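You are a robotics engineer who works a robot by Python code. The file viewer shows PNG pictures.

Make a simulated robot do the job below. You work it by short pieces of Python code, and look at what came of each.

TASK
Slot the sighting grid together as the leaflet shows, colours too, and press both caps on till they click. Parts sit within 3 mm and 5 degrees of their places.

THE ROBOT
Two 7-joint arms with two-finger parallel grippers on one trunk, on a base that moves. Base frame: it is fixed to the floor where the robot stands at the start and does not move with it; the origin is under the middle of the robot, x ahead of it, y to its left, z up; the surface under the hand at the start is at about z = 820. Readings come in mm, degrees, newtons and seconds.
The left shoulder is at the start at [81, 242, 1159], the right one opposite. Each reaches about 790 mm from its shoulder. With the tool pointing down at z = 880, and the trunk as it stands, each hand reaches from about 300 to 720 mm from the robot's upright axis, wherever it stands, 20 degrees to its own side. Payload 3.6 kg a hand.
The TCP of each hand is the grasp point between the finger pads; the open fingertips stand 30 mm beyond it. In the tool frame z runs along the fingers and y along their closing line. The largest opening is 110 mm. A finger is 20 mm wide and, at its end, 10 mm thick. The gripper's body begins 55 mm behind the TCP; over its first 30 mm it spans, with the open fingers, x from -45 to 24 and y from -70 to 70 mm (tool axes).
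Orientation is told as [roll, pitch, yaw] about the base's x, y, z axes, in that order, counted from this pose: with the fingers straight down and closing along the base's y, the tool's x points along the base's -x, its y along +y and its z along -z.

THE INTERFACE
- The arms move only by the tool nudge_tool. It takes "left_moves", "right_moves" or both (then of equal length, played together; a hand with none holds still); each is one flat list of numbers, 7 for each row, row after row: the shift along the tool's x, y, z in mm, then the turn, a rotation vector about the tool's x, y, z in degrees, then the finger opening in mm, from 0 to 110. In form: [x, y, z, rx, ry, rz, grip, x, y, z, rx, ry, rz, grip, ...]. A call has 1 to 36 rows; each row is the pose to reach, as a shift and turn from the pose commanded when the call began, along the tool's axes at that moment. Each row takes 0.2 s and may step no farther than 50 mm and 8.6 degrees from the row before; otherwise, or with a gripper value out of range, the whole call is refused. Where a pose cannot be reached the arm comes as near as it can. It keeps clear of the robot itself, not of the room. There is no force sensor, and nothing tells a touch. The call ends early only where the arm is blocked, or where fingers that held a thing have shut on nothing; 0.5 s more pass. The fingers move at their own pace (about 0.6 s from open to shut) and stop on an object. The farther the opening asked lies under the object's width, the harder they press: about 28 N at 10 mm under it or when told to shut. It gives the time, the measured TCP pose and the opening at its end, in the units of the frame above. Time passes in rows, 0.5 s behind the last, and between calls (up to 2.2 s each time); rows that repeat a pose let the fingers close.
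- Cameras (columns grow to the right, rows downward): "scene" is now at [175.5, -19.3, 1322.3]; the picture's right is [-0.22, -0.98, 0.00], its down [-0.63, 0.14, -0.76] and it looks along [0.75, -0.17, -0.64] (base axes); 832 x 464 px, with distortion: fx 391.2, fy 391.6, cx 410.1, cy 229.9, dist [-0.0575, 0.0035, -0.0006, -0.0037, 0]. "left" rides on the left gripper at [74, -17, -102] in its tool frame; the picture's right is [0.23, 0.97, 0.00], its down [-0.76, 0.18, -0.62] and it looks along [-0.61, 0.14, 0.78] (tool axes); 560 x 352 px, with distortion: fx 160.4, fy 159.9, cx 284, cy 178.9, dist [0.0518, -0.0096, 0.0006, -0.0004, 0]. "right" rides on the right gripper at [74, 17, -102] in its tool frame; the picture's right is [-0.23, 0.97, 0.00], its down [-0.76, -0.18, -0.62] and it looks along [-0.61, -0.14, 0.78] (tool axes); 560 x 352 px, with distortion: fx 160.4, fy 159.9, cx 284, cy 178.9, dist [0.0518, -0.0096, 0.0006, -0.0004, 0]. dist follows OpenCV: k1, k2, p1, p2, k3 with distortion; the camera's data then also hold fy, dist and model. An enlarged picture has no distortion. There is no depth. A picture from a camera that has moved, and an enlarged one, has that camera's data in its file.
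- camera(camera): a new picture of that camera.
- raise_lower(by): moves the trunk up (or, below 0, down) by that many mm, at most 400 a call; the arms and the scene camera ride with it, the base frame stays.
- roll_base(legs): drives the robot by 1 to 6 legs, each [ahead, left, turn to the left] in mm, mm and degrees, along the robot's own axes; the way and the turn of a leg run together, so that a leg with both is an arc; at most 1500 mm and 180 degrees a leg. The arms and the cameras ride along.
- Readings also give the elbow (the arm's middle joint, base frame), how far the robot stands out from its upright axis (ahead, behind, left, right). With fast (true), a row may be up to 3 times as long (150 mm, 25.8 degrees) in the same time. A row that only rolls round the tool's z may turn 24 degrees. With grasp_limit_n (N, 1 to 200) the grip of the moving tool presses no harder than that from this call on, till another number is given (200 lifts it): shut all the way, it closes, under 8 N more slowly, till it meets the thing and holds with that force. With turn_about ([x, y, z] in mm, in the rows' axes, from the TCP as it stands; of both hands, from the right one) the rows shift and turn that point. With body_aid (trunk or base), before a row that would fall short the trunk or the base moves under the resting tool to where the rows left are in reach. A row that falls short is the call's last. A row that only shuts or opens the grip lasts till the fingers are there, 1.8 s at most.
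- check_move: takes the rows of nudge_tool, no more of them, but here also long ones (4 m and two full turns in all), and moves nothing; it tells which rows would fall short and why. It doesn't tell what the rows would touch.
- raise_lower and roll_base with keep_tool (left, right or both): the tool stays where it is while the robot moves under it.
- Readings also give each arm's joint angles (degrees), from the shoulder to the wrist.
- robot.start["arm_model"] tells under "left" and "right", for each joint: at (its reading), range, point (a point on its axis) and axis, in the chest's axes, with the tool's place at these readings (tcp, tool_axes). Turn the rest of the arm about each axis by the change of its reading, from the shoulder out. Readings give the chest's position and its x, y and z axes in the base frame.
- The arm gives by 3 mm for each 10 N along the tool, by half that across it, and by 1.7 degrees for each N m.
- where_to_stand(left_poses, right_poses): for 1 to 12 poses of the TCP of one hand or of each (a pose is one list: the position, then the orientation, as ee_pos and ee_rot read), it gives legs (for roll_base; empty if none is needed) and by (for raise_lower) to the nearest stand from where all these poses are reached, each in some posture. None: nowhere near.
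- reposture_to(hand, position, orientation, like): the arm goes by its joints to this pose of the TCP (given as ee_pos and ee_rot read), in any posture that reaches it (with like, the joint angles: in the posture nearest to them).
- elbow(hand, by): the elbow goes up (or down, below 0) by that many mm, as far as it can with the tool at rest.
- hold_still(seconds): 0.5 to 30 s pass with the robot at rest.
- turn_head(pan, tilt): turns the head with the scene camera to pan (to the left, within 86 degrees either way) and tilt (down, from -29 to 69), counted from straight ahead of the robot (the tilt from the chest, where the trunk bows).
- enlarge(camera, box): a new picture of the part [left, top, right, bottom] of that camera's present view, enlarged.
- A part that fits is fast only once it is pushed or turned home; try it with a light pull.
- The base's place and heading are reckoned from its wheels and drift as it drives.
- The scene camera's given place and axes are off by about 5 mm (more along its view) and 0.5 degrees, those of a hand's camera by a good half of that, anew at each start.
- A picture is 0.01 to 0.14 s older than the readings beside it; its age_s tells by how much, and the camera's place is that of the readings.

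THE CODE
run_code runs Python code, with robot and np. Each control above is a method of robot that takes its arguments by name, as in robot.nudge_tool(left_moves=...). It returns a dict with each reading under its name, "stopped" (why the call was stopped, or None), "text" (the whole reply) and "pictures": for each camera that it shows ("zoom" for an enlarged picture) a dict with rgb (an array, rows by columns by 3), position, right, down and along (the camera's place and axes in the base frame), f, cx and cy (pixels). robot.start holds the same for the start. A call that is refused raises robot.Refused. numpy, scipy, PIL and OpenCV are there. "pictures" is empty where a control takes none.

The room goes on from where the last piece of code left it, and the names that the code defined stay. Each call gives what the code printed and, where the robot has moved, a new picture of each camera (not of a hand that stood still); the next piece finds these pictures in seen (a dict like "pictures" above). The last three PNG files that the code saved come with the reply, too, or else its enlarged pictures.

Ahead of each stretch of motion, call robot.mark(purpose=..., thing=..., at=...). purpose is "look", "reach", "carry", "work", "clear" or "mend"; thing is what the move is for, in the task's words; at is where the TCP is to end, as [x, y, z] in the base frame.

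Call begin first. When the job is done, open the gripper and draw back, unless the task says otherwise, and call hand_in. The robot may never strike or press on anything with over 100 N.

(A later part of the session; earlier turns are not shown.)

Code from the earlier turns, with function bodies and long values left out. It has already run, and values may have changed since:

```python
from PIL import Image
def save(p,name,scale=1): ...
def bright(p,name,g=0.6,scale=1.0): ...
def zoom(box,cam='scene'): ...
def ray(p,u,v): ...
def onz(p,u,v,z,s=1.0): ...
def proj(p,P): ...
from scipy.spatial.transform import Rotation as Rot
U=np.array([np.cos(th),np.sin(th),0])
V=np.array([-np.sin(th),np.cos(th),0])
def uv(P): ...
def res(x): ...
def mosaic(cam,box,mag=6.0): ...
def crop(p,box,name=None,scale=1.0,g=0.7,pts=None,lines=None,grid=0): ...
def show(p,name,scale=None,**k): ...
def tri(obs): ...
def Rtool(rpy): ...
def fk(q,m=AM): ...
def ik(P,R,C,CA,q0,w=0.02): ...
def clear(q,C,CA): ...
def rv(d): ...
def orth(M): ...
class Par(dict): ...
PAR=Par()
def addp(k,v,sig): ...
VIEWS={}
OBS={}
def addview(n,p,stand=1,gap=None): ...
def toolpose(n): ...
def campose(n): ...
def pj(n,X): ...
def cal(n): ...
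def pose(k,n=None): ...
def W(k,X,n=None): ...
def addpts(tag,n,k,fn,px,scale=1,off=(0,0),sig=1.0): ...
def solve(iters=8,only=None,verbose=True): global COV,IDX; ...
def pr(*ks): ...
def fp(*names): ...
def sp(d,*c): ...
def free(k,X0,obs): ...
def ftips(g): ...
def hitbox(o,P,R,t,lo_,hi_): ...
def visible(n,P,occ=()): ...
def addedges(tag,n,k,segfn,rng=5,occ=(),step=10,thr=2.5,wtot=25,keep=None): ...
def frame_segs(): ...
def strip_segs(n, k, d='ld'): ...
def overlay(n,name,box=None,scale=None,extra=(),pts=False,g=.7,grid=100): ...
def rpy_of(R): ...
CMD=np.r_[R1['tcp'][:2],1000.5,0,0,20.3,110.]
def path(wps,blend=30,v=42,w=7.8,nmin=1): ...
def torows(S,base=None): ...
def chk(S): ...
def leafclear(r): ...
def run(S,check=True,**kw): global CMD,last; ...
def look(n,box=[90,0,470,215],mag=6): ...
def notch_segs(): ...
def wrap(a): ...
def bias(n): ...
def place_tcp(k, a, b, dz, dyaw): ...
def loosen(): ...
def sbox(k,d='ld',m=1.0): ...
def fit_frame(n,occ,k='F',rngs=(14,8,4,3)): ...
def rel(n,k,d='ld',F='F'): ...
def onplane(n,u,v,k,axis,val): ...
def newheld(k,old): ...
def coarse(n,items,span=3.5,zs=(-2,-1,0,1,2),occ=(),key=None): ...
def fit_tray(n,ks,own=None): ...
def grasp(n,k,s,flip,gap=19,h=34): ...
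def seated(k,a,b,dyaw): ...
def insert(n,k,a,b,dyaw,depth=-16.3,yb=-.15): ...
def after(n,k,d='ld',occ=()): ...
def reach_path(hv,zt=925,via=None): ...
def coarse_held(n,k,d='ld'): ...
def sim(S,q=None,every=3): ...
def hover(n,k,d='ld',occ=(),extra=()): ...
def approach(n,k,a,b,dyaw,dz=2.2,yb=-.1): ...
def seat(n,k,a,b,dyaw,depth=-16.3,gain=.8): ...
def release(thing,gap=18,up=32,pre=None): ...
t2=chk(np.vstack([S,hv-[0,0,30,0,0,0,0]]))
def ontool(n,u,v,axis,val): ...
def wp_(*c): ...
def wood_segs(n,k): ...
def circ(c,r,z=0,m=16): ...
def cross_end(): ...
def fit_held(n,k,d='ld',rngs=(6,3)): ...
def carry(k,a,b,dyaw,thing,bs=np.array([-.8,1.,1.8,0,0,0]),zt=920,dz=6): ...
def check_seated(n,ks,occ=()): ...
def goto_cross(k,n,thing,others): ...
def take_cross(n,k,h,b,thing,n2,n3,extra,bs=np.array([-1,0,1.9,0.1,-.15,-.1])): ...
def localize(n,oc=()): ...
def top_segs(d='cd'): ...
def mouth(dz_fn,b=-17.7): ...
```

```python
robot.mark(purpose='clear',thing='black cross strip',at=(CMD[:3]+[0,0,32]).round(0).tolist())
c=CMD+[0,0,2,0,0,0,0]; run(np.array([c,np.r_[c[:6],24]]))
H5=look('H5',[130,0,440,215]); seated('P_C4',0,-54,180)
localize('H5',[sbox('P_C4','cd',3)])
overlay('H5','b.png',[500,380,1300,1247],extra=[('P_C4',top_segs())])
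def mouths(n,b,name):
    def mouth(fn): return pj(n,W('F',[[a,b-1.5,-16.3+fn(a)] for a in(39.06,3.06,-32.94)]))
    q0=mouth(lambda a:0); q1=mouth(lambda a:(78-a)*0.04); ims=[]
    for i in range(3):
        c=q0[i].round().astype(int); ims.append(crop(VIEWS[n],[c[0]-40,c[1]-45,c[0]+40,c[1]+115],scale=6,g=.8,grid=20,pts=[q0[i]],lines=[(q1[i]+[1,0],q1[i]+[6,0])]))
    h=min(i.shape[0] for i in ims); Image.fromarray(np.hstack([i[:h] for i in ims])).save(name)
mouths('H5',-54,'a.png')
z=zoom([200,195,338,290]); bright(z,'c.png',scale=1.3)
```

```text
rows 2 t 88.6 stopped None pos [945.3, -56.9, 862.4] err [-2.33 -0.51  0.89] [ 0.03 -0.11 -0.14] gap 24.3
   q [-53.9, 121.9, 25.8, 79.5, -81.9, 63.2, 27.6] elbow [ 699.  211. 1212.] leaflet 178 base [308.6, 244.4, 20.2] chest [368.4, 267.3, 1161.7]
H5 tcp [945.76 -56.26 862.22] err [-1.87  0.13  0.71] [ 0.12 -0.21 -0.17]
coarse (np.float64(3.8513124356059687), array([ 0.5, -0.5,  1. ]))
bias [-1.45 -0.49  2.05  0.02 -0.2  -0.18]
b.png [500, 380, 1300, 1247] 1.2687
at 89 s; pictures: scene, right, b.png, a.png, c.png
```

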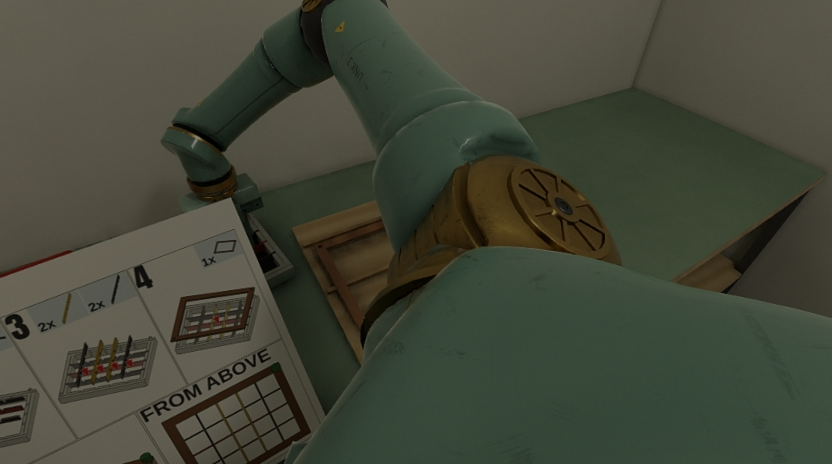

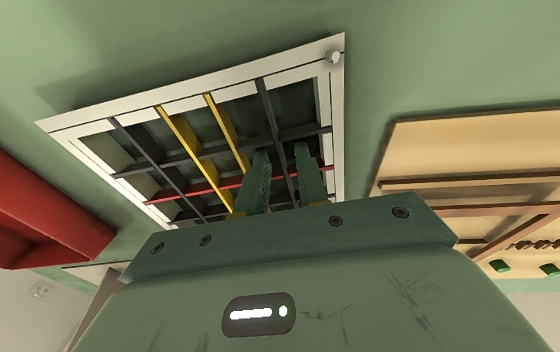

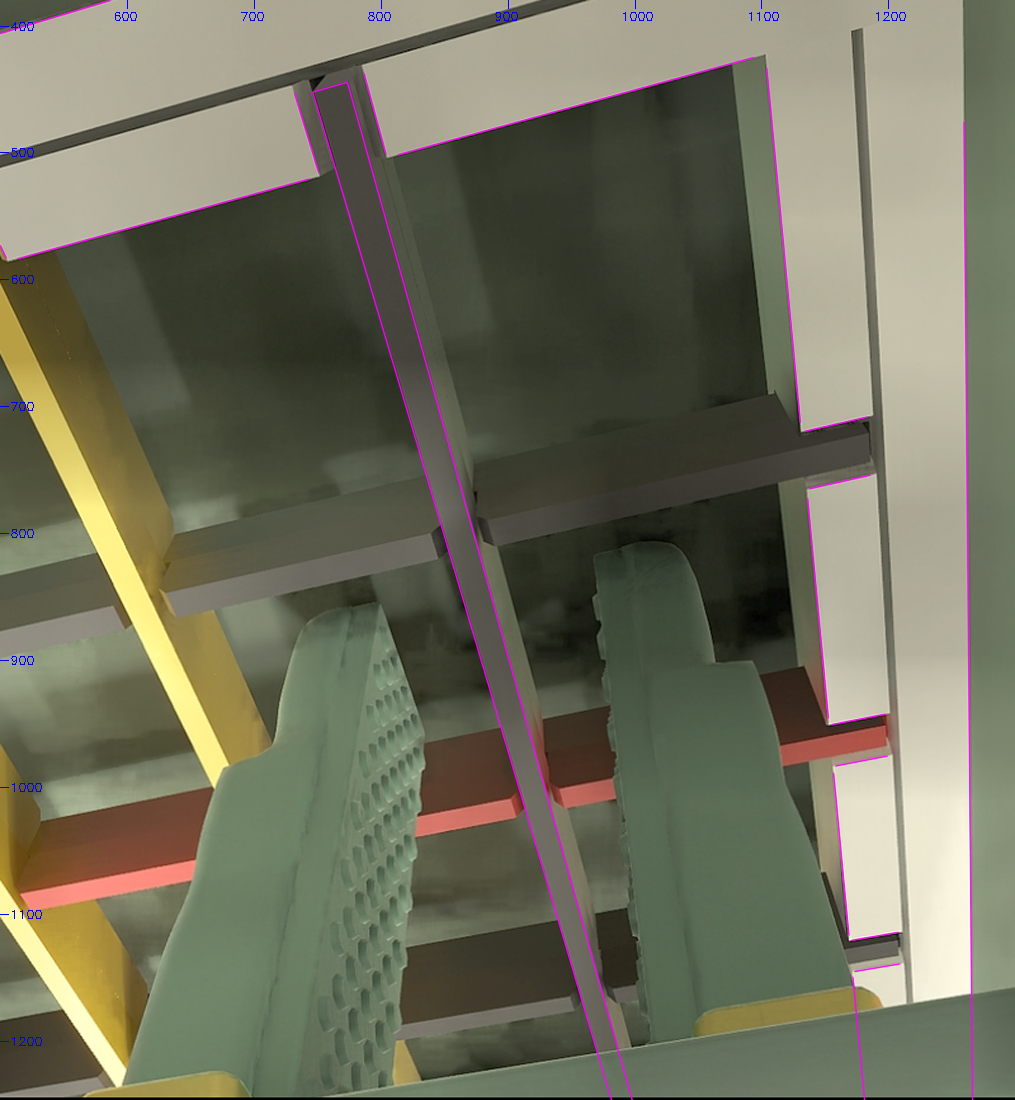

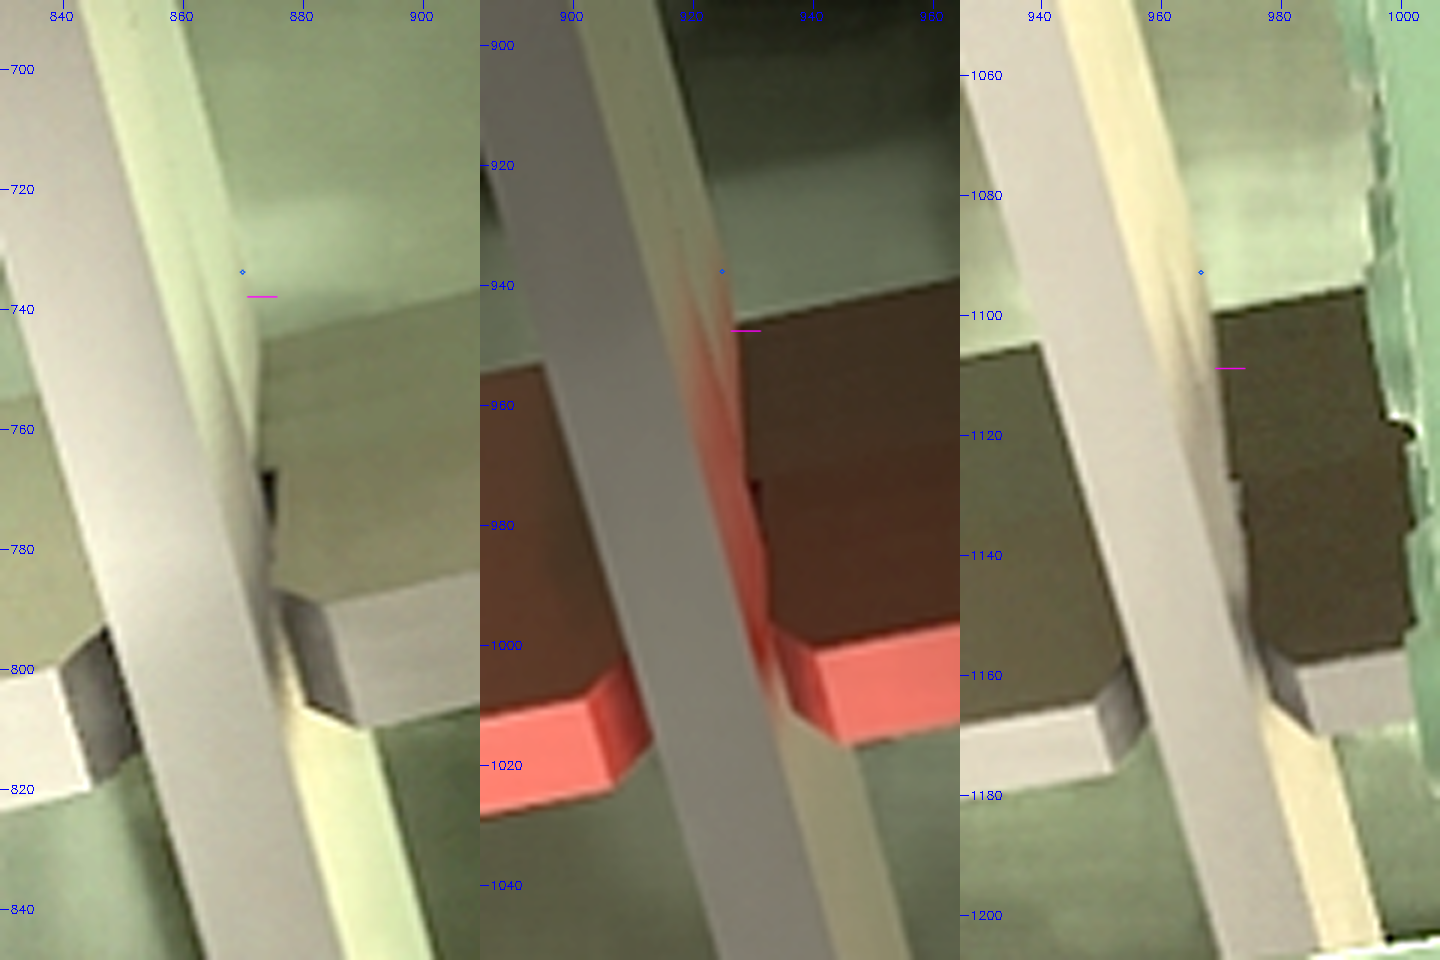

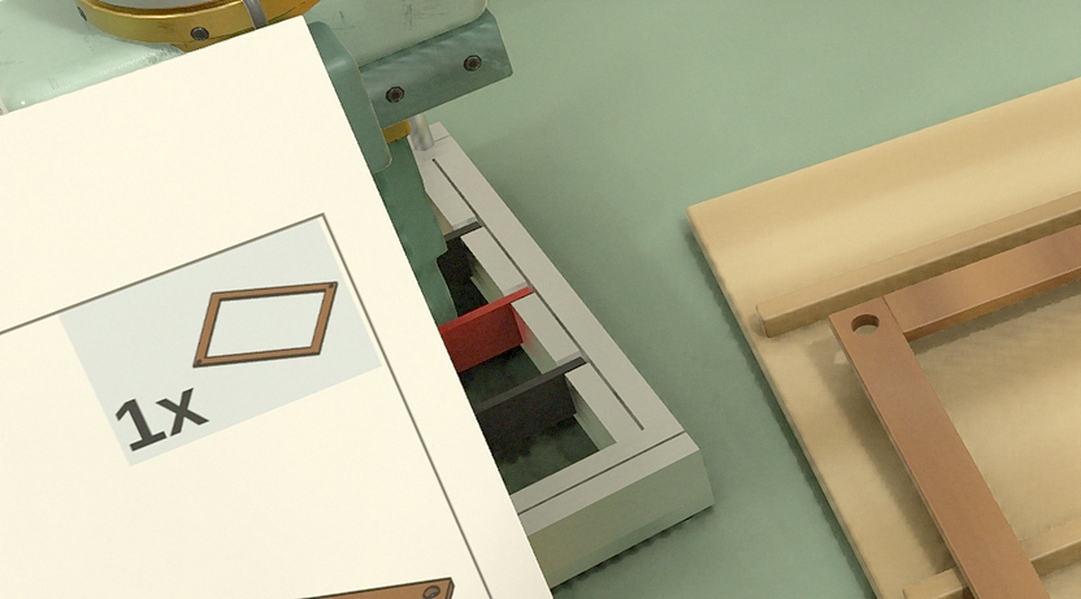

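```python
for t in [t for t in OBS if t[0]=='H5']: del OBS[t]
for n in('E1','G1','H1','B1'): addedges('WFe',n,'WF',wood_segs(n,'WF'),5,wtot=12,step=16)
solve(verbose=False)
for n in('S0t','D1','R1','A1','E1','G1','H1','B1'): addedges('WFe',n,'WF',wood_segs(n,'WF'),3,wtot=12,step=16)
solve(verbose=['S0t','D1','R1','A1','E1','G1','H1','B1']); pr('WF','wd','hole','ztray','ztop','m_right','fing','pin')
Rw,tw=pose('WF'); zt=PAR['ztray'][0]; c0=cal('S0t')
for nm,u,v,z in [('bottom near',100+203/1.6667,120+415/1.6667,zt),('top near',100+202/1.6667,120+390/1.6667,zt+10),('top far',100+215/1.6667,120+365/1.6667,zt+10),('bottom near R',100+1085/1.6667,120+583/1.6667,zt),('top near R',100+1090/1.6667,120+557/1.6667,zt+10),('top far R',100+1098/1.6667,120+531/1.6667,zt+10)]:
    print(nm,(onz(c0,u,v,z)-tw)@Rw)
print(W('WF',[[80,106,-4.2],[80,-40,-4.2]])[:,2]-zt)
overlay('H5','a.png',[1100,230,1320,420],5,extra=[('F',circ([80,-98],3.5,0)+circ([80,-98],3.5,10)+circ([80,-98],2,13.5))])
overlay('G4','b.png',[1480,130,1700,320],5,extra=[('F',circ([80,-98],3.5,0)+circ([80,-98],3.5,10)+circ([80,-98],2,13.5))]);
```

```text
{('R1', 'F'): (18, 0.62), ('S0t', 'LB1'): (8, 0.69), ('R1', 'LB1'): (4, 0.89), ('S0t', 'LB2'): (8, 0.6), ('S0t', 'LR'): (6, 0.85), ('S0t', 'holeF'): (2, 0.11), ('R1', 'holeF'): (2, 0.33), ('S0t', 'holeN'): (2, 0.22), ('S0t', 'cap1'): (2, 0.29), ('S0t', 'cap2'): (2, 0.1), ('S0t', 'wNL'): (2, 0.09), ('S0t', 'wNR'): (2, 0.17), ('R1', 'tips'): (8, 0.86), ('R1', 'Fe'): (301, 0.2), ('R1', 'LB1e'): (114, 0.12), ('S0t', 'LB1e'): (77, 0.12), ('S0t', 'LB2e'): (114, 0.17), ('S0t', 'LRe'): (47, 0.48), ('A1', 'LB1'): (4, 0.45), ('A1', 'LB1e'): (148, 0.26), ('A1', 'LB1n'): (15, 0.45), ('S0t', 'CB1'): (6, 1.19), ('S0t', 'CB2'): (6, 0.71), ('S0t', 'CY1'): (6, 0.72), ('S0t', 'CY2'): (6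, 0.55), ('S0t', 'CB1e'): (38, 1.46), ('S0t', 'CB2e'): (43, 1.31), ('S0t', 'CY1e'): (36, 2.0), ('S0t', 'CY2e'): (43, 1.09), ('B1', 'LRe'): (146, 0.23), ('B1', 'LRn'): (15, 1.47), ('B1', 'CB1e'): (97, 0.63), ('B1', 'CB2e'): (69, 0.91), ('B1', 'CY1e'): (53, 0.42), ('B1', 'CY2e'): (79, 0.68), ('D1', 'CB1e'): (84, 0.98), ('D1', 'CB2e'): (110, 0.49), ('D1', 'CY1e'): (116, 0.74), ('D1', 'CY2e'): (40, 0.26), ('S0t', 'WF'): (18, 0.7), ('D1', 'WF'): (6, 1.15), ('R1', 'WF'): (4, 0.8), ('S0t', 'WFe'): (194, 1.19), ('D1', 'WFe'): (150, 0.64), ('R1', 'WFe'): (80, 1.05), ('A1', 'WFe'): (108, 0.52), ('E1', 'CY1e'): (84, 1.2), ('E1', 'CB2e'): (56, 0.73), ('E1', 'CY2e'): (111, 0.3), ('G1', 'CY2e'): (88, 1.27), ('G1', 'CB2e'): (98, 0.75), ('H1', 'CB2e'): (88, 1.32), ('E1', 'WFe'): (80, 0.72), ('G1', 'WFe'): (39, 0.26), ('H1', 'WFe'): (89, 0.68), ('B1', 'WFe'): (80, 0.69)}
WF [ 697.54 -152.03  841.52   -4.15    0.05   61.8 ] +- [0.17 0.17 0.44 0.08 0.07 0.04]
wd [ 72.08  89.96  87.92 105.66   4.44] +- [0.09 0.15 0.08 0.14 0.09]
hole [79.97 97.64  4.  ] +- [0.23 0.25 2.  ]
ztray [829.31] +- [0.42]
ztop [843.87] +- [0.42]
m_right [ 1.07 -1.35  1.91 -0.    0.15  0.36] +- [0.09 0.25 0.38 0.04 0.03 0.03]
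fing [ 9.8   0.8  29.92] +- [0.09 0.13 0.38]
pin [80.07 98.16 13.42] +- [0.22 0.2  0.27]
bottom near [103.27  -5.94 -12.58]
top near [101.14  -2.83  -2.33]
top far [101.37 -10.43  -2.88]
bottom near R [-70.44  -4.22 -12.61]
top near R [-71.41  -1.35  -2.38]
top far R [-71.51  -8.61  -2.91]
[ 0.29 10.84]
a.png [1100, 230, 1320, 420] 5
b.png [1480, 130, 1700, 320] 5
at 89 s; pictures: a.png, b.png
```

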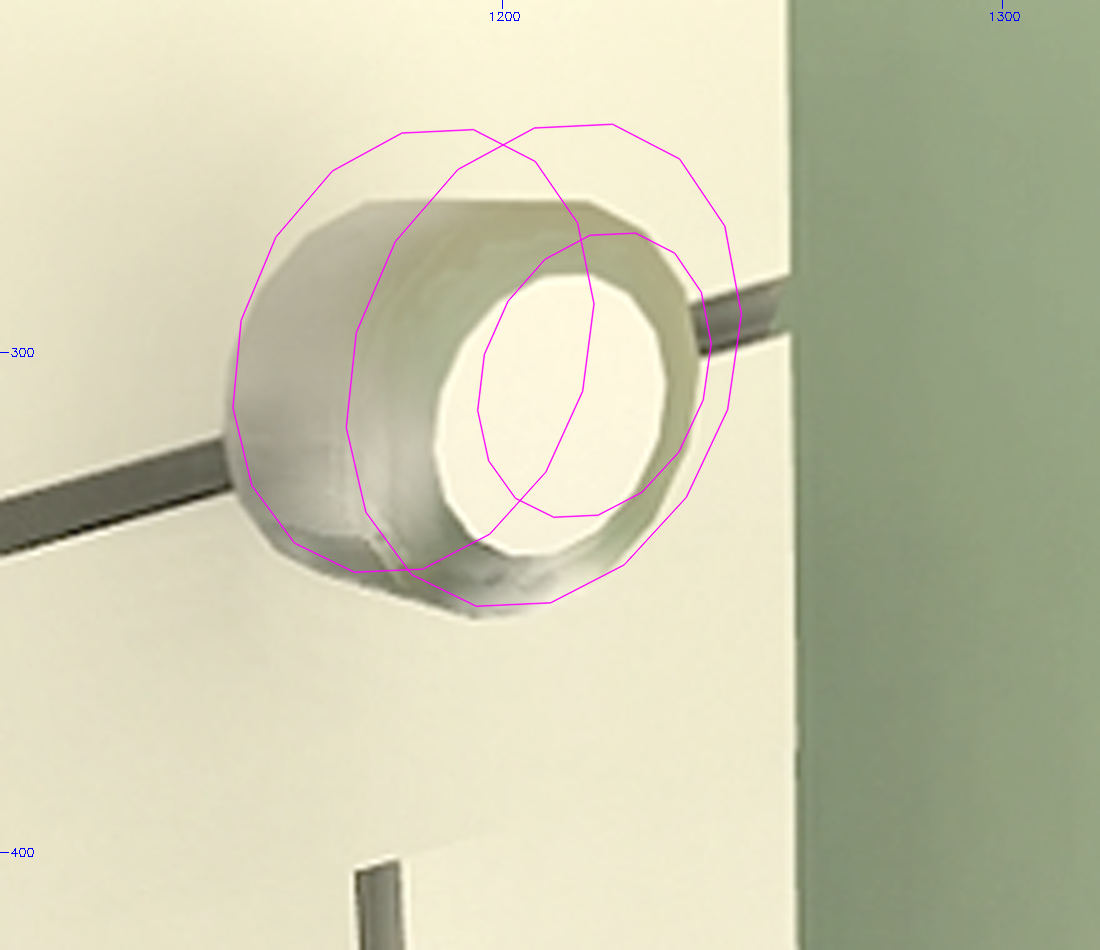

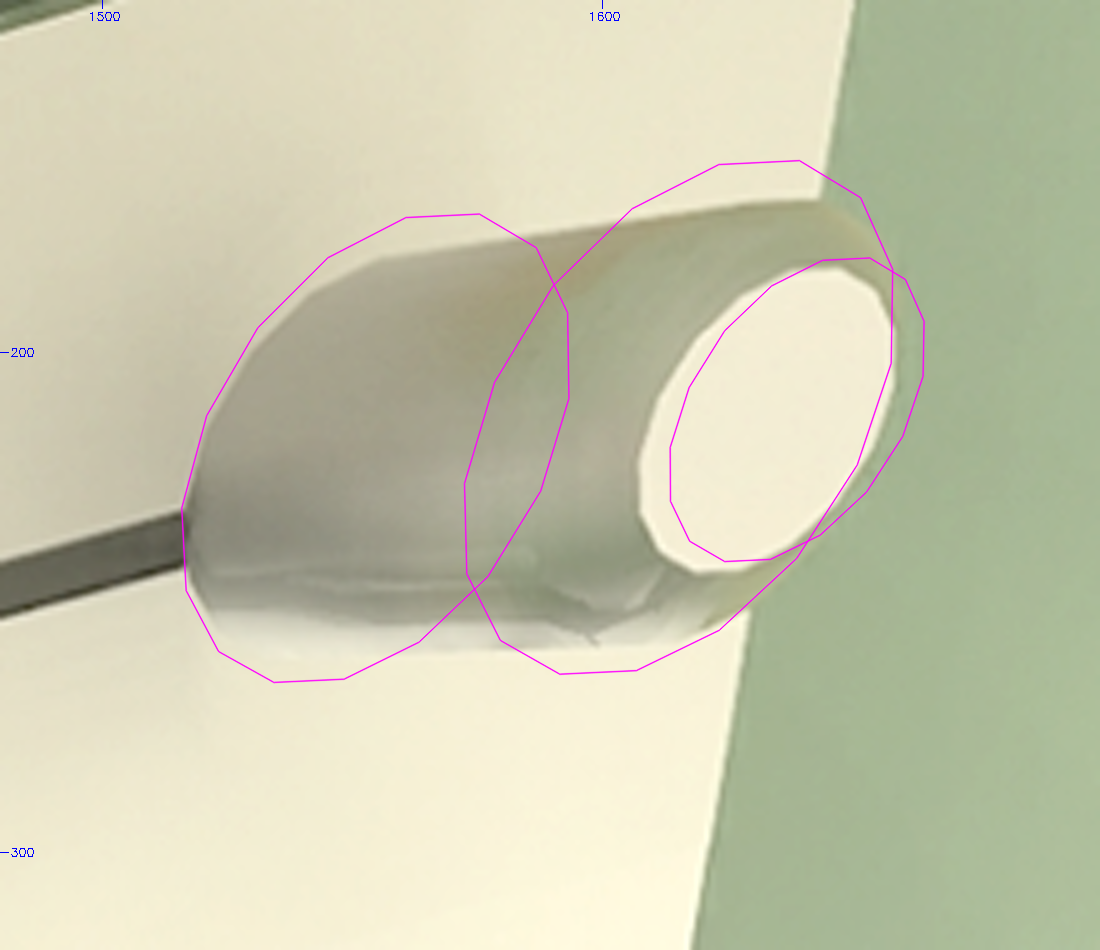

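```python
rows=[]
for n in('R1','A1'):
    q=pj(n,W('tool',np.array(ftips(VIEWS[n]['gap'])()),n)); print(n,VIEWS[n]['gap'],q.round(1).tolist())
    rows.append(np.hstack([crop(VIEWS[n],[int(c[0])-22,int(c[1])-22,int(c[0])+22,int(c[1])+22],scale=8,g=1,grid=10,pts=[c]) for c in q]))
Image.fromarray(np.vstack(rows)).save('a.png')
```

```text
R1 110 [[1489.2, 752.2], [1489.5, 872.5], [757.3, 911.9], [811.2, 1009.0]]
A1 24.0 [[1188.2, 817.9], [1211.9, 928.4], [1020.7, 854.4], [1056.6, 959.6]]
at 89 s; pictures: a.png
```

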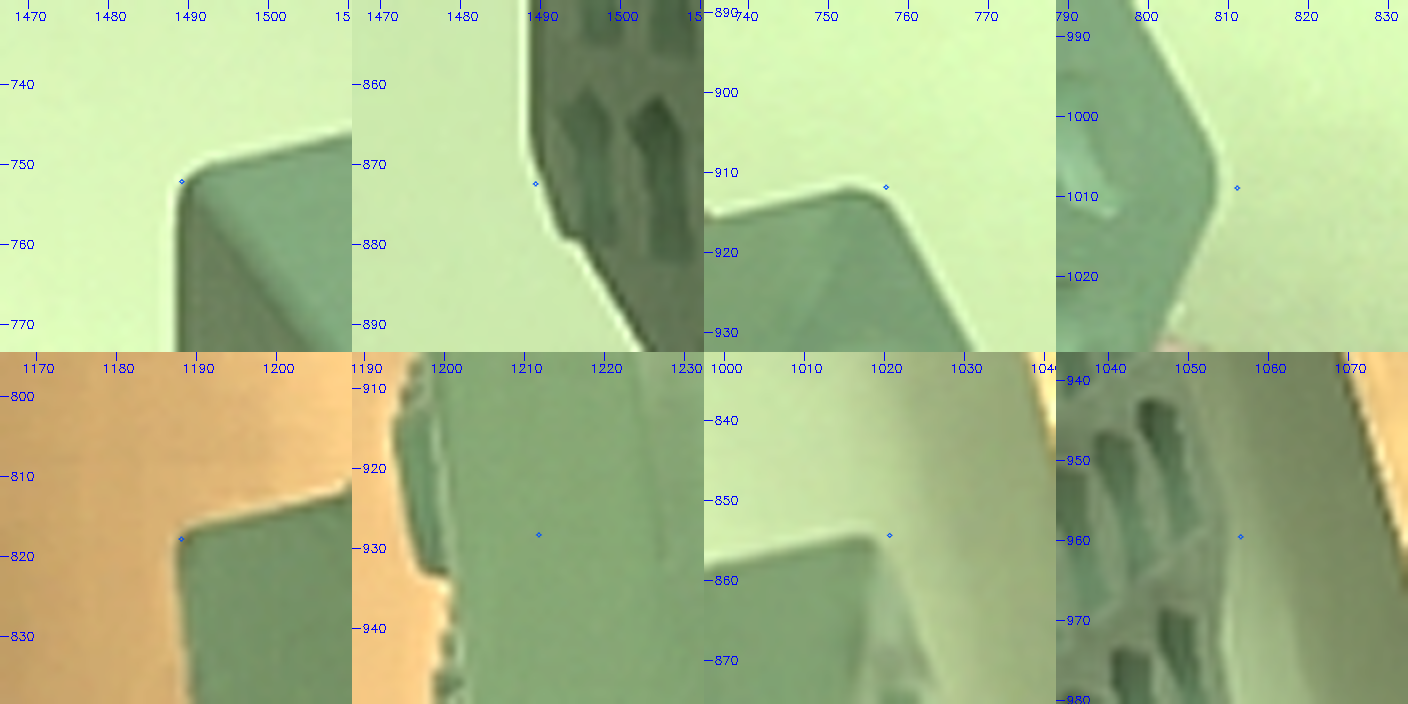

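```python
def wood_grasp(h=22.8):
    Rw,tw=pose('WF'); e=Rot.from_matrix(Rw@rv([0,0,90])).as_euler('xyz',degrees=True)
    return np.r_[tw+Rw@np.array([80,-28,h]),e]
run(np.array([CMD+[0,0,30*s,0,0,0,0] for s in(.15,.5,1)]))
hv=np.r_[wood_grasp(46)-[-1,0,1.5,0,0,0],36]; print(hv,uv(hv[:3]))
S=reach_path(hv,zt=920); sim(S,every=5)
robot.mark(purpose='reach',thing='wooden top frame',at=wood_grasp()[:3].round(0).tolist())
run(S)
def fit_wood(n,k,rngs=(5,3),only=None,occ=()):
    for rng in rngs:
        addedges(k+'e',n,k,wood_segs(n,k),rng,wtot=25,step=14,occ=occ); solve(only=only,verbose=[n] if rng==3 else False)
J1=look('J1',[150,0,560,240]); coarse('J1',[('WF',wood_segs('J1','WF')())]); fit_wood('J1','WF'); pr('WF','wd','n_J1'); print('bias',bias('J1'))
overlay('J1','a.png',extra=[('WF',circ([80,-98],4.1))]);
```

```text
rows 3 t 89.7 stopped None pos [946.8, -56.0, 894.5] err [-0.83  0.39  2.99] [ 0.03 -0.11 -0.04] gap 24.3
   q [-47.6, 121.5, 23.7, 81.4, -83.0, 67.4, 26.6] elbow [ 694.  208. 1229.] leaflet 184 base [308.6, 244.4, 20.2] chest [368.4, 267.3, 1161.7]
[758.05 -93.12 887.85   0.05   4.15 151.8   36.  ] [714.45 269.93 887.85]
   4 [  5. 114. -24. 118. -99.  62.  52.] 0.0 clear 131 elbow [ 634.   95. 1274.]
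   7 [  12.  117.  -40.  128. -108.   51.   66.] 0.0 clear 134 elbow [ 620.   82. 1282.]
rows 8 t 91.7 stopped None pos [757.6, -92.5, 891.2] err [-0.45  0.62  3.35] [-0.15 -0.15  0.2 ] gap 35.0
   q [19.0, 114.3, -44.3, 128.0, -109.9, 55.9, 63.2] elbow [ 613.   66. 1269.] leaflet 136 base [308.6, 244.4, 20.2] chest [368.2, 267.3, 1161.5]
J1 tcp [756.39 -92.41 892.31] err [-1.66  0.71  4.45] [-0.22 -0.12  0.18]
coarse (np.float64(2.2394110565065533), array([ 0.25, -0.25,  0.  ]))
{('J1', 'WFe'): (385, 0.76)}
WF [ 697.54 -151.95  841.54   -4.14    0.05   61.78] +- [0.16 0.16 0.43 0.06 0.06 0.03]
wd [ 72.12  89.91  87.94 105.69   4.42] +- [0.07 0.13 0.08 0.13 0.07]
n_J1 [-0.05 -0.39 -0.3   0.01  0.    0.03] +- [0.15 0.15 0.22 0.06 0.06 0.04]
bias [-1.71  0.32  4.15 -0.23 -0.13  0.21]
a.png [0, 0, 2370, 1396] 0.5907
at 92 s; pictures: scene, right, a.png
```

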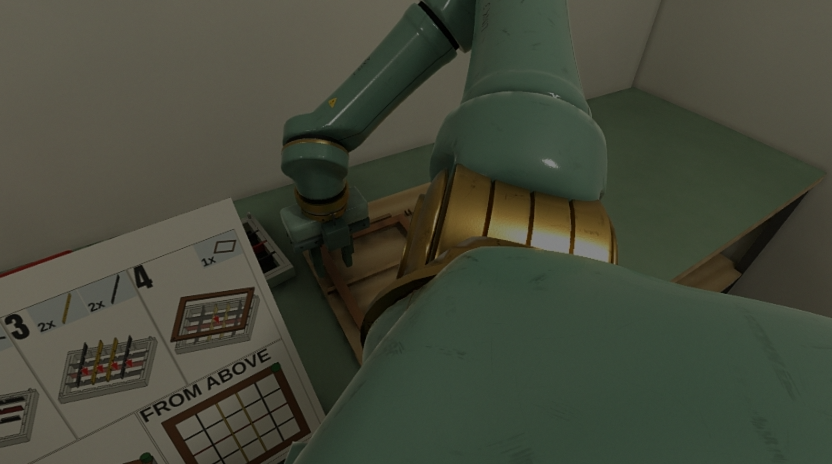

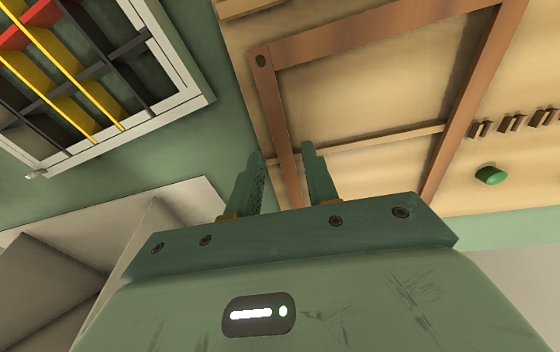

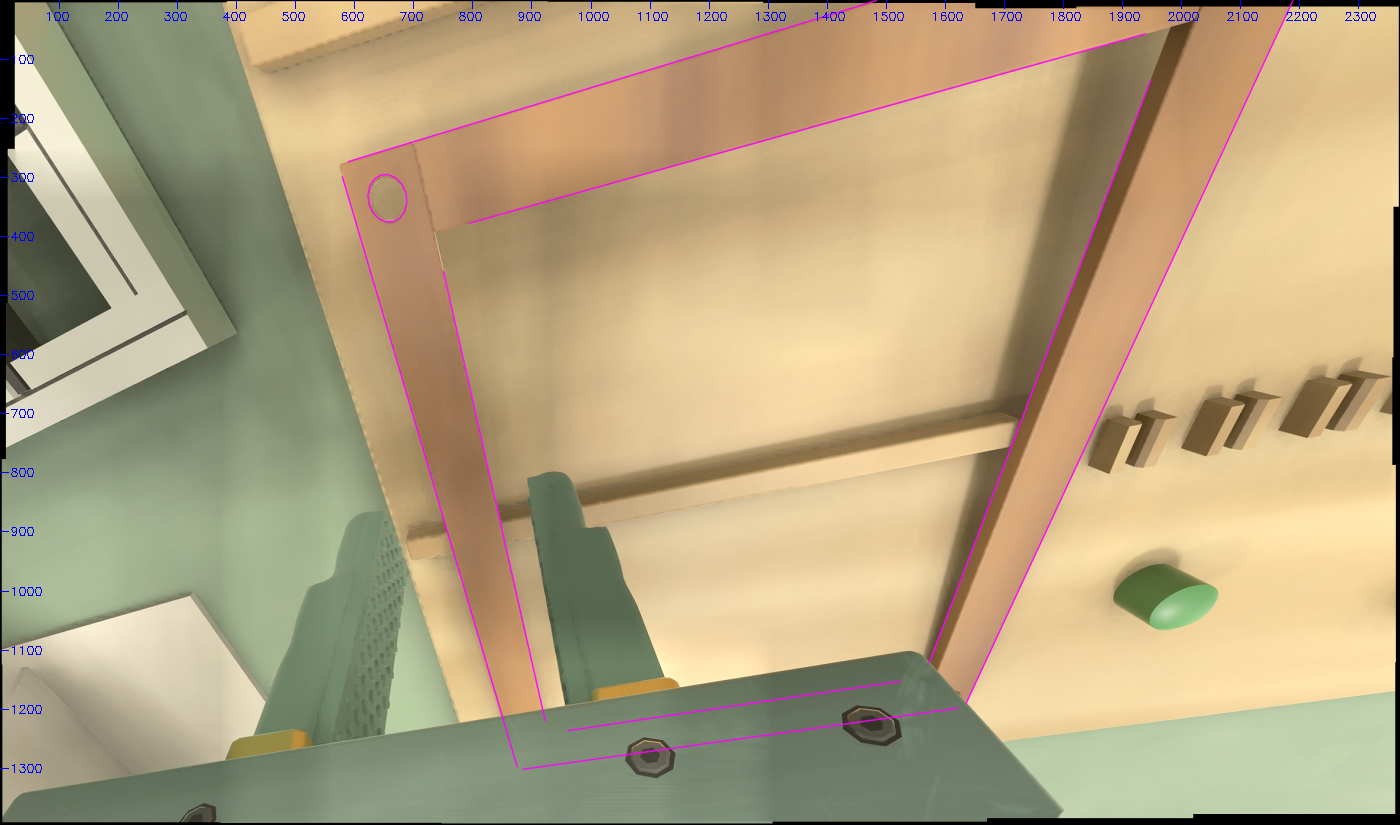

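```python
print('rail far edge',onplane('J1',700/.5907,491/.5907,'WF',2,-4.4))
J1g=mosaic('right',[0,0,220,190],6); show(J1g,'b.png')
g=wood_grasp(22.6)-bias('J1'); g[5]+=.1; d=g-CMD[:6]
run(np.array([np.r_[CMD[:6]+d*np.array([a,a,b,a,a,a]),30] for a,b in((.3,.15),(.7,.5),(.95,.85),(1,1))]))
J2=look('J2',[200,0,560,240]); coarse('J2',[('WF',wood_segs('J2','WF')())]); fit_wood('J2','WF',only=['n_J2'])
Rw,tw=pose('WF'); print('tips in wood axes',(W('tool',[[10,15,30],[-10,15,30],[10,-15,30],[-10,-15,30]],'J2')-tw)@Rw)
overlay('J2','a.png');
```

```text
rail far edge [ 12.63 -10.2   -4.4 ]
b.png size 1263 1092 scale 1
rows 4 t 92.8 stopped None pos [759.9, -95.2, 864.1] err [-0.35 -1.01  2.22] [-0.18  0.13 -0.08] gap 30.2
   q [16.3, 109.9, -44.5, 125.9, -115.5, 55.7, 66.5] elbow [ 621.   67. 1248.] leaflet 138 base [308.7, 244.4, 20.2] chest [368.4, 267.1, 1161.5]
J2 tcp [759.47 -95.59 864.33] err [-0.78 -1.4   2.46] [-0.05  0.15 -0.16]
coarse (np.float64(2.4667090899980875), array([-0.75,  0.75,  0.  ]))
{('J2', 'WFe'): (396, 0.97)}
tips in wood axes [[ 64.22 -38.59  -8.83]
 [ 64.3  -18.59  -8.92]
 [ 94.22 -38.71  -8.93]
 [ 94.3  -18.71  -9.02]]
a.png [0, 0, 2080, 1396] 0.6731
at 93 s; pictures: scene, right, b.png, a.png
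```

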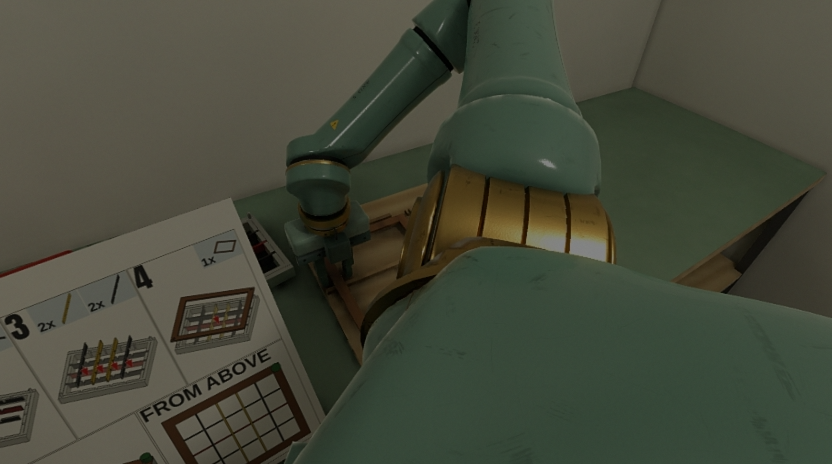

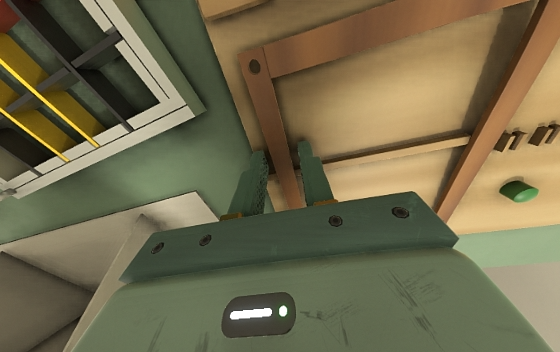

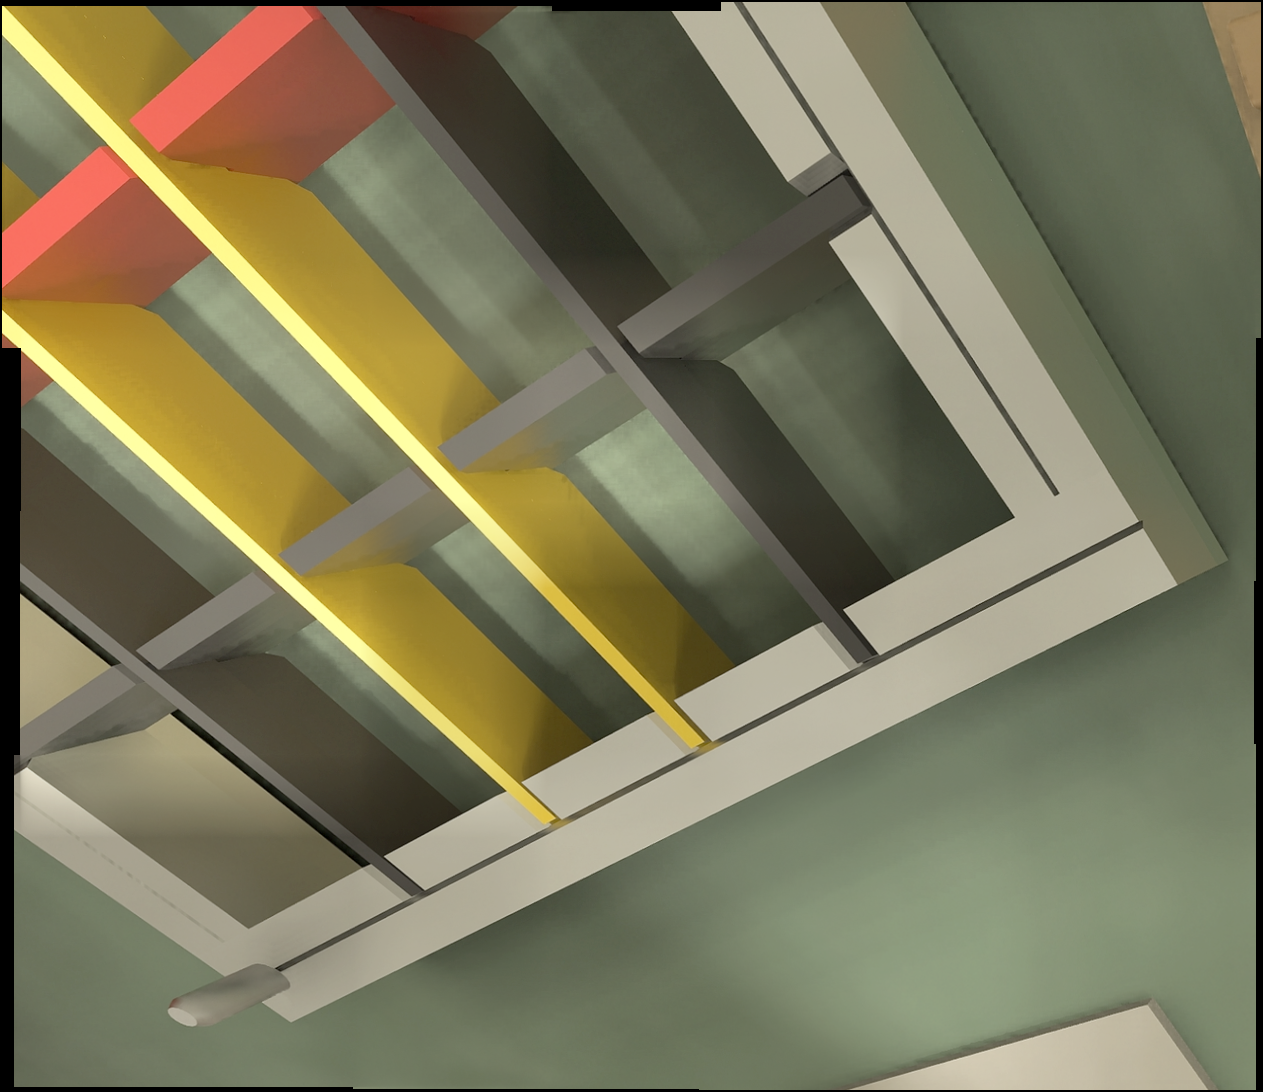

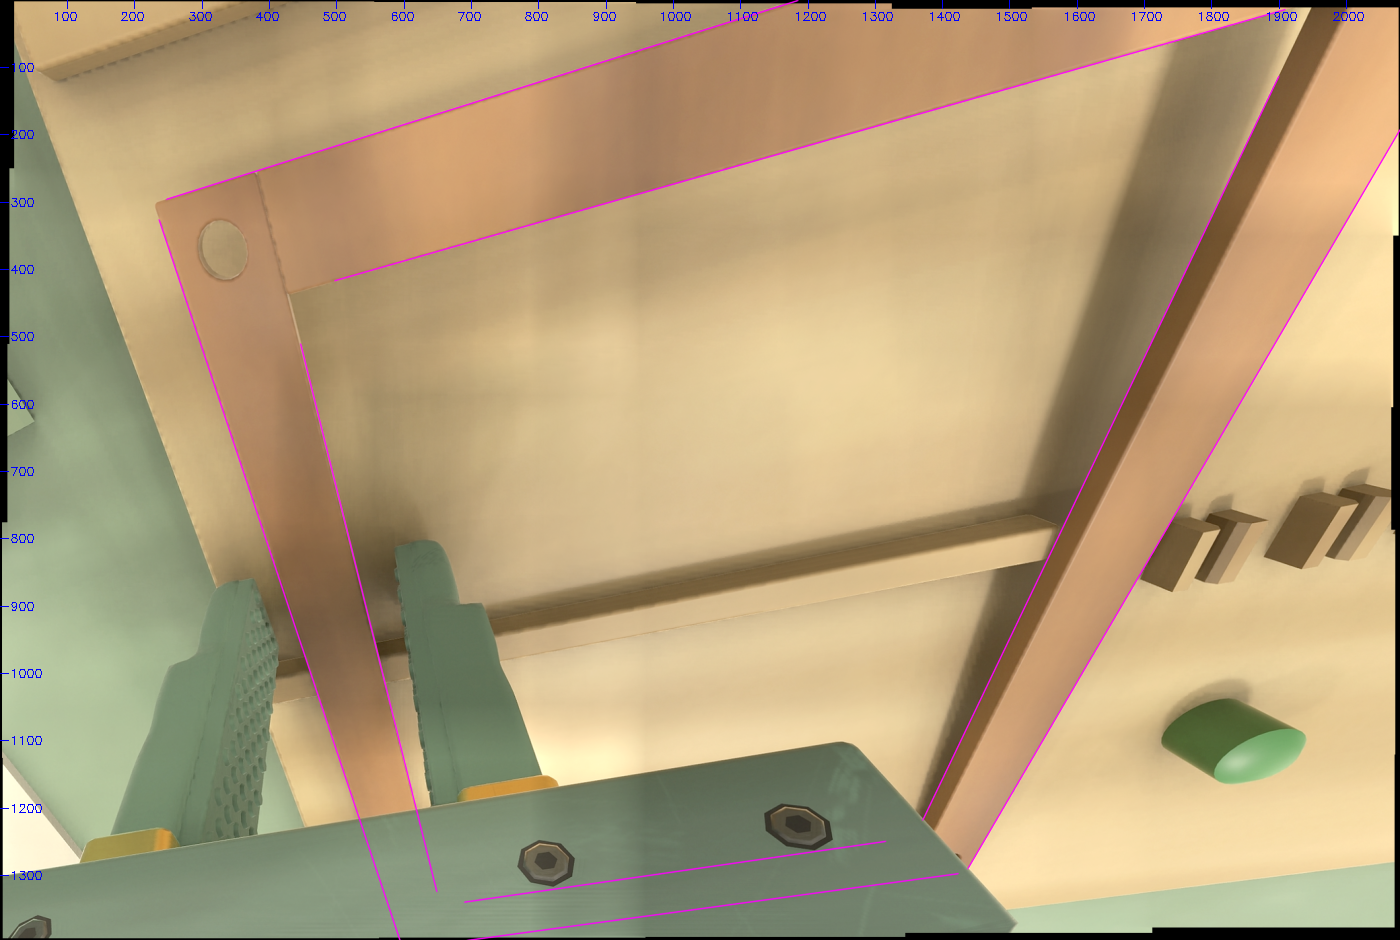

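```python
for t in [t for t in OBS if t[0]=='J2']: del OBS[t]
c=CMD.copy(); c[:3]+=Rw@[.6,0,1.0]
r=run(np.array([np.r_[c[:6],24],np.r_[c[:6],0]])); assert 11<r['right_finger_gap']<17
robot.mark(purpose='carry',thing='wooden top frame',at=W('F',[80,-28,31])[0].round(0).tolist())
run(np.array([CMD+[0,0,26*s,0,0,0,0] for s in(.12,.45,.82,1)]))
J3=look('J3',[200,0,560,240]); addp('h_W',[28.6,80,-22,0,0,-90],[3,1,3,4,4,1])
fit_wood('J3','h_W',rngs=(14,9,5,3),only=['h_W']); pr('h_W'); overlay('J3','a.png',extra=[('h_W',circ([80,-98],4.1))]);
```

```text
rows 2 t 93.5 stopped None pos [758.1, -93.2, 865.6] err [-2.37  0.43  2.73] [-0.18  0.13 -0.08] gap 15.0
   q [16.3, 109.9, -44.4, 126.1, -115.6, 55.9, 66.6] elbow [ 625.   69. 1250.] leaflet 137 base [308.7, 244.4, 20.2] chest [368.4, 267.2, 1161.5]
rows 4 t 94.8 stopped None pos [760.3, -93.4, 890.2] err [-0.17  0.23  1.33] [-0.28  0.13 -0.08] gap 15.0
   q [18.6, 113.8, -43.8, 127.7, -110.7, 56.6, 63.9] elbow [ 614.   68. 1266.] leaflet 135 base [308.6, 244.4, 20.2] chest [368.4, 267.2, 1161.5]
J3 tcp [759.02 -94.6  891.64] err [-1.46 -0.97  2.77] [-0.1   0.07 -0.09]
{('J3', 'h_We'): (364, 0.96)}
h_W [ 27.51  79.88 -21.93   0.42  -0.13 -89.85] +- [0.02 0.09 0.17 0.06 0.14 0.03]
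a.png [0, 0, 2080, 1396] 0.6731
at 95 s; pictures: scene, right, a.png
```

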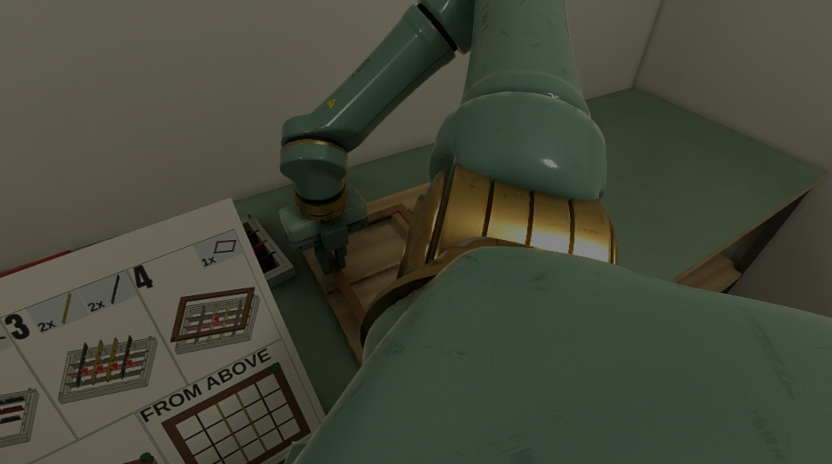

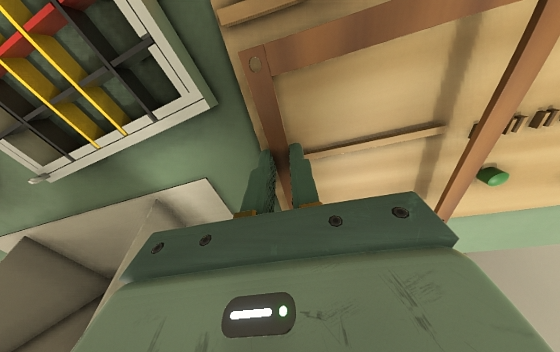

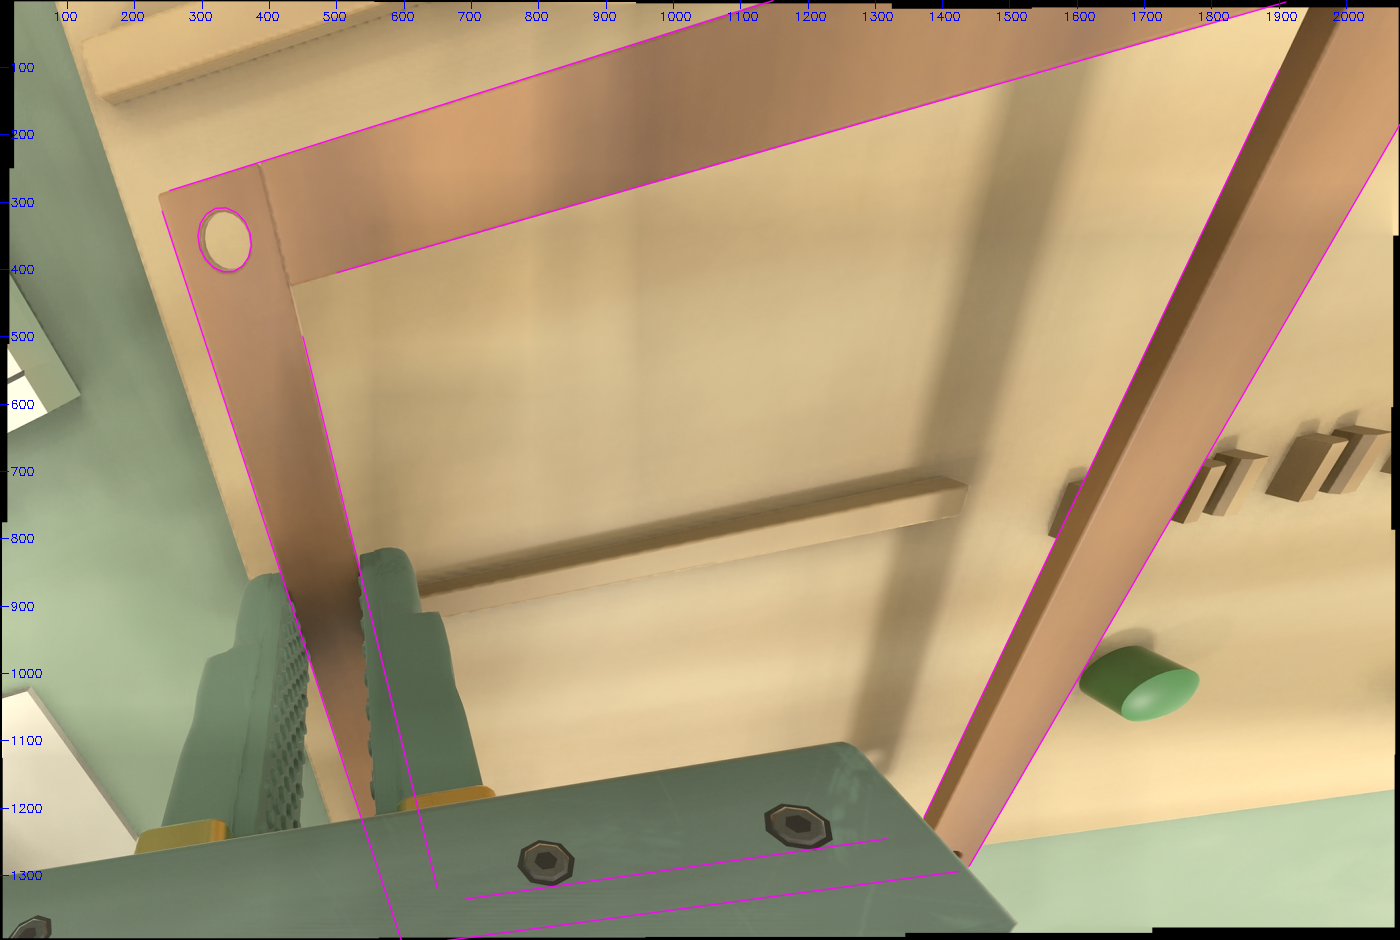

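```python
T=place_tcp('h_W',0,0,23,0)-np.array([-.7,0,2,0,-.2,0]); print(T,uv(T[:3]))
via=875*U+300*V
S=path([np.r_[via[:2],918,CMD[3:6]+(T[3:]-CMD[3:6])*.53,0],np.r_[T[:2],915,T[3:],0],np.r_[T,0]],blend=[80,14],v=30,w=6.5)
cs=np.array([[a,b,-4.4] for a in(-88,0,88) for b in(-106,0,106)]); v=PAR['h_W']; loc=cs@Rot.from_euler('xyz',v[3:],degrees=True).as_matrix().T+v[:3]
out=[]
for s in S:
    Pw=loc@Rot.from_euler('xyz',s[3:6],degrees=True).as_matrix().T+s[:3]; q=np.array([uv(p) for p in Pw])
    out.append((round(np.hypot(np.maximum(q[:,0]-690,0),np.maximum(380-q[:,1],0)).min()),round(q[:,2].min())))
print(out); sim(S,every=5); assert min(o[0] for o in out)>25
run(S)
def wboxes(k,m=1.2): return [(k,[72-m,-106-m,-4.4-m],[88+m,106+m,m]),(k,[-88-m,-106-m,-4.4-m],[-72+m,106+m,m]),(k,[-88-m,90-m,-4.4-m],[88+m,106+m,m]),(k,[-88-m,-106-m,-4.4-m],[88+m,-90+m,m])]
J4=look('J4',[170,0,560,240]); addp('h_W2',PAR['h_W'],[1,.3,1,1,1,.2])
fit_wood('J4','h_W2',rngs=(6,4,3),only=['h_W2']); pr('h_W2')
overlay('J4','a.png',extra=[('F',frame_segs()+circ([80,-98],2,13.2))]);
```

```text
[1015.85  -52.78  886.83    0.13    0.62   70.71] [923.96 425.48 886.83]
[(96, 855), (82, 858), (64, 863), (47, 868), (29, 873), (30, 877), (55, 880), (41, 883), (40, 886), (24, 887), (0, 888), (10, 888), (26, 888), (43, 886), (48, 867), (48, 860)]
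   4 [   9.  101.  -20.  106. -111.   79.   65.] 0.0 clear 176 elbow [ 642.   75. 1206.]
   9 [  51.   68.  -31.   78. -153.  122.   62.] 0.0 clear 205 elbow [ 676.  150. 1075.]
   14 [  68.   50.  -41.   54. -161.  120.   83.] 0.0 clear 144 elbow [ 693.  254. 1065.]
   15 [  68.   50.  -41.   54. -161.  119.   83.] 0.0 clear 143 elbow [ 692.  255. 1062.]
Traceback (most recent call last):
  File "code53", line 10, in <module>
    print(out); sim(S,every=5); assert min(o[0] for o in out)>25
                                       ^^^^^^^^^^^^^^^^^^^^^^^^^
AssertionError
at 95 s; pictures: none, as the robot has not moved
```

```python
via=895*U+290*V
S=path([np.r_[via[:2],920,CMD[3:6]+(T[3:]-CMD[3:6])*.75,0],np.r_[T[:2],915,T[3:],0],np.r_[T,0]],blend=[70,14],v=30,w=7)
out=[]
for s in S:
    Pw=loc@Rot.from_euler('xyz',s[3:6],degrees=True).as_matrix().T+s[:3]; q=np.array([uv(p) for p in Pw])
    out.append((round(np.hypot(np.maximum(q[:,0]-690,0),np.maximum(380-q[:,1],0)).min()),round(q[:,2].min())))
print(out); sim(S,every=5); assert min(o[0] for o in out)>25
t2=chk(np.vstack([S,S[-1]-[0,0,16,0,0,0,0]])); assert t2.startswith('every row'),t2
run(S)
def wboxes(k,m=1.2): return [(k,[72-m,-106-m,-4.4-m],[88+m,106+m,m]),(k,[-88-m,-106-m,-4.4-m],[-72+m,106+m,m]),(k,[-88-m,90-m,-4.4-m],[88+m,106+m,m]),(k,[-88-m,-106-m,-4.4-m],[88+m,-90+m,m])]
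J4=look('J4',[170,0,560,240]); addp('h_W2',PAR['h_W'],[1,.3,1,1,1,.2])
fit_wood('J4','h_W2',rngs=(6,4,3),only=['h_W2']); pr('h_W2')
overlay('J4','a.png',extra=[('F',frame_segs()+circ([80,-98],2,13.2))]);
```

```text
[(96, 855), (83, 858), (66, 862), (49, 866), (33, 870), (27, 874), (50, 878), (50, 882), (45, 886), (33, 888), (7, 890), (20, 889), (32, 889), (45, 887), (48, 867), (48, 860)]
   4 [  13.  104.  -27.  108. -108.   74.   69.] 0.0 clear 173 elbow [ 637.   73. 1221.]
   9 [  46.   72.  -28.   80. -148.  120.   67.] 0.0 clear 222 elbow [ 669.  129. 1084.]
   14 [  69.   50.  -41.   54. -161.  120.   83.] 0.0 clear 144 elbow [ 693.  254. 1065.]
   15 [  68.   50.  -41.   54. -161.  119.   83.] 0.0 clear 143 elbow [ 692.  255. 1062.]
Traceback (most recent call last):
  File "code54", line 8, in <module>
    print(out); sim(S,every=5); assert min(o[0] for o in out)>25
                                       ^^^^^^^^^^^^^^^^^^^^^^^^^
AssertionError
at 95 s; pictures: none, as the robot has not moved
```

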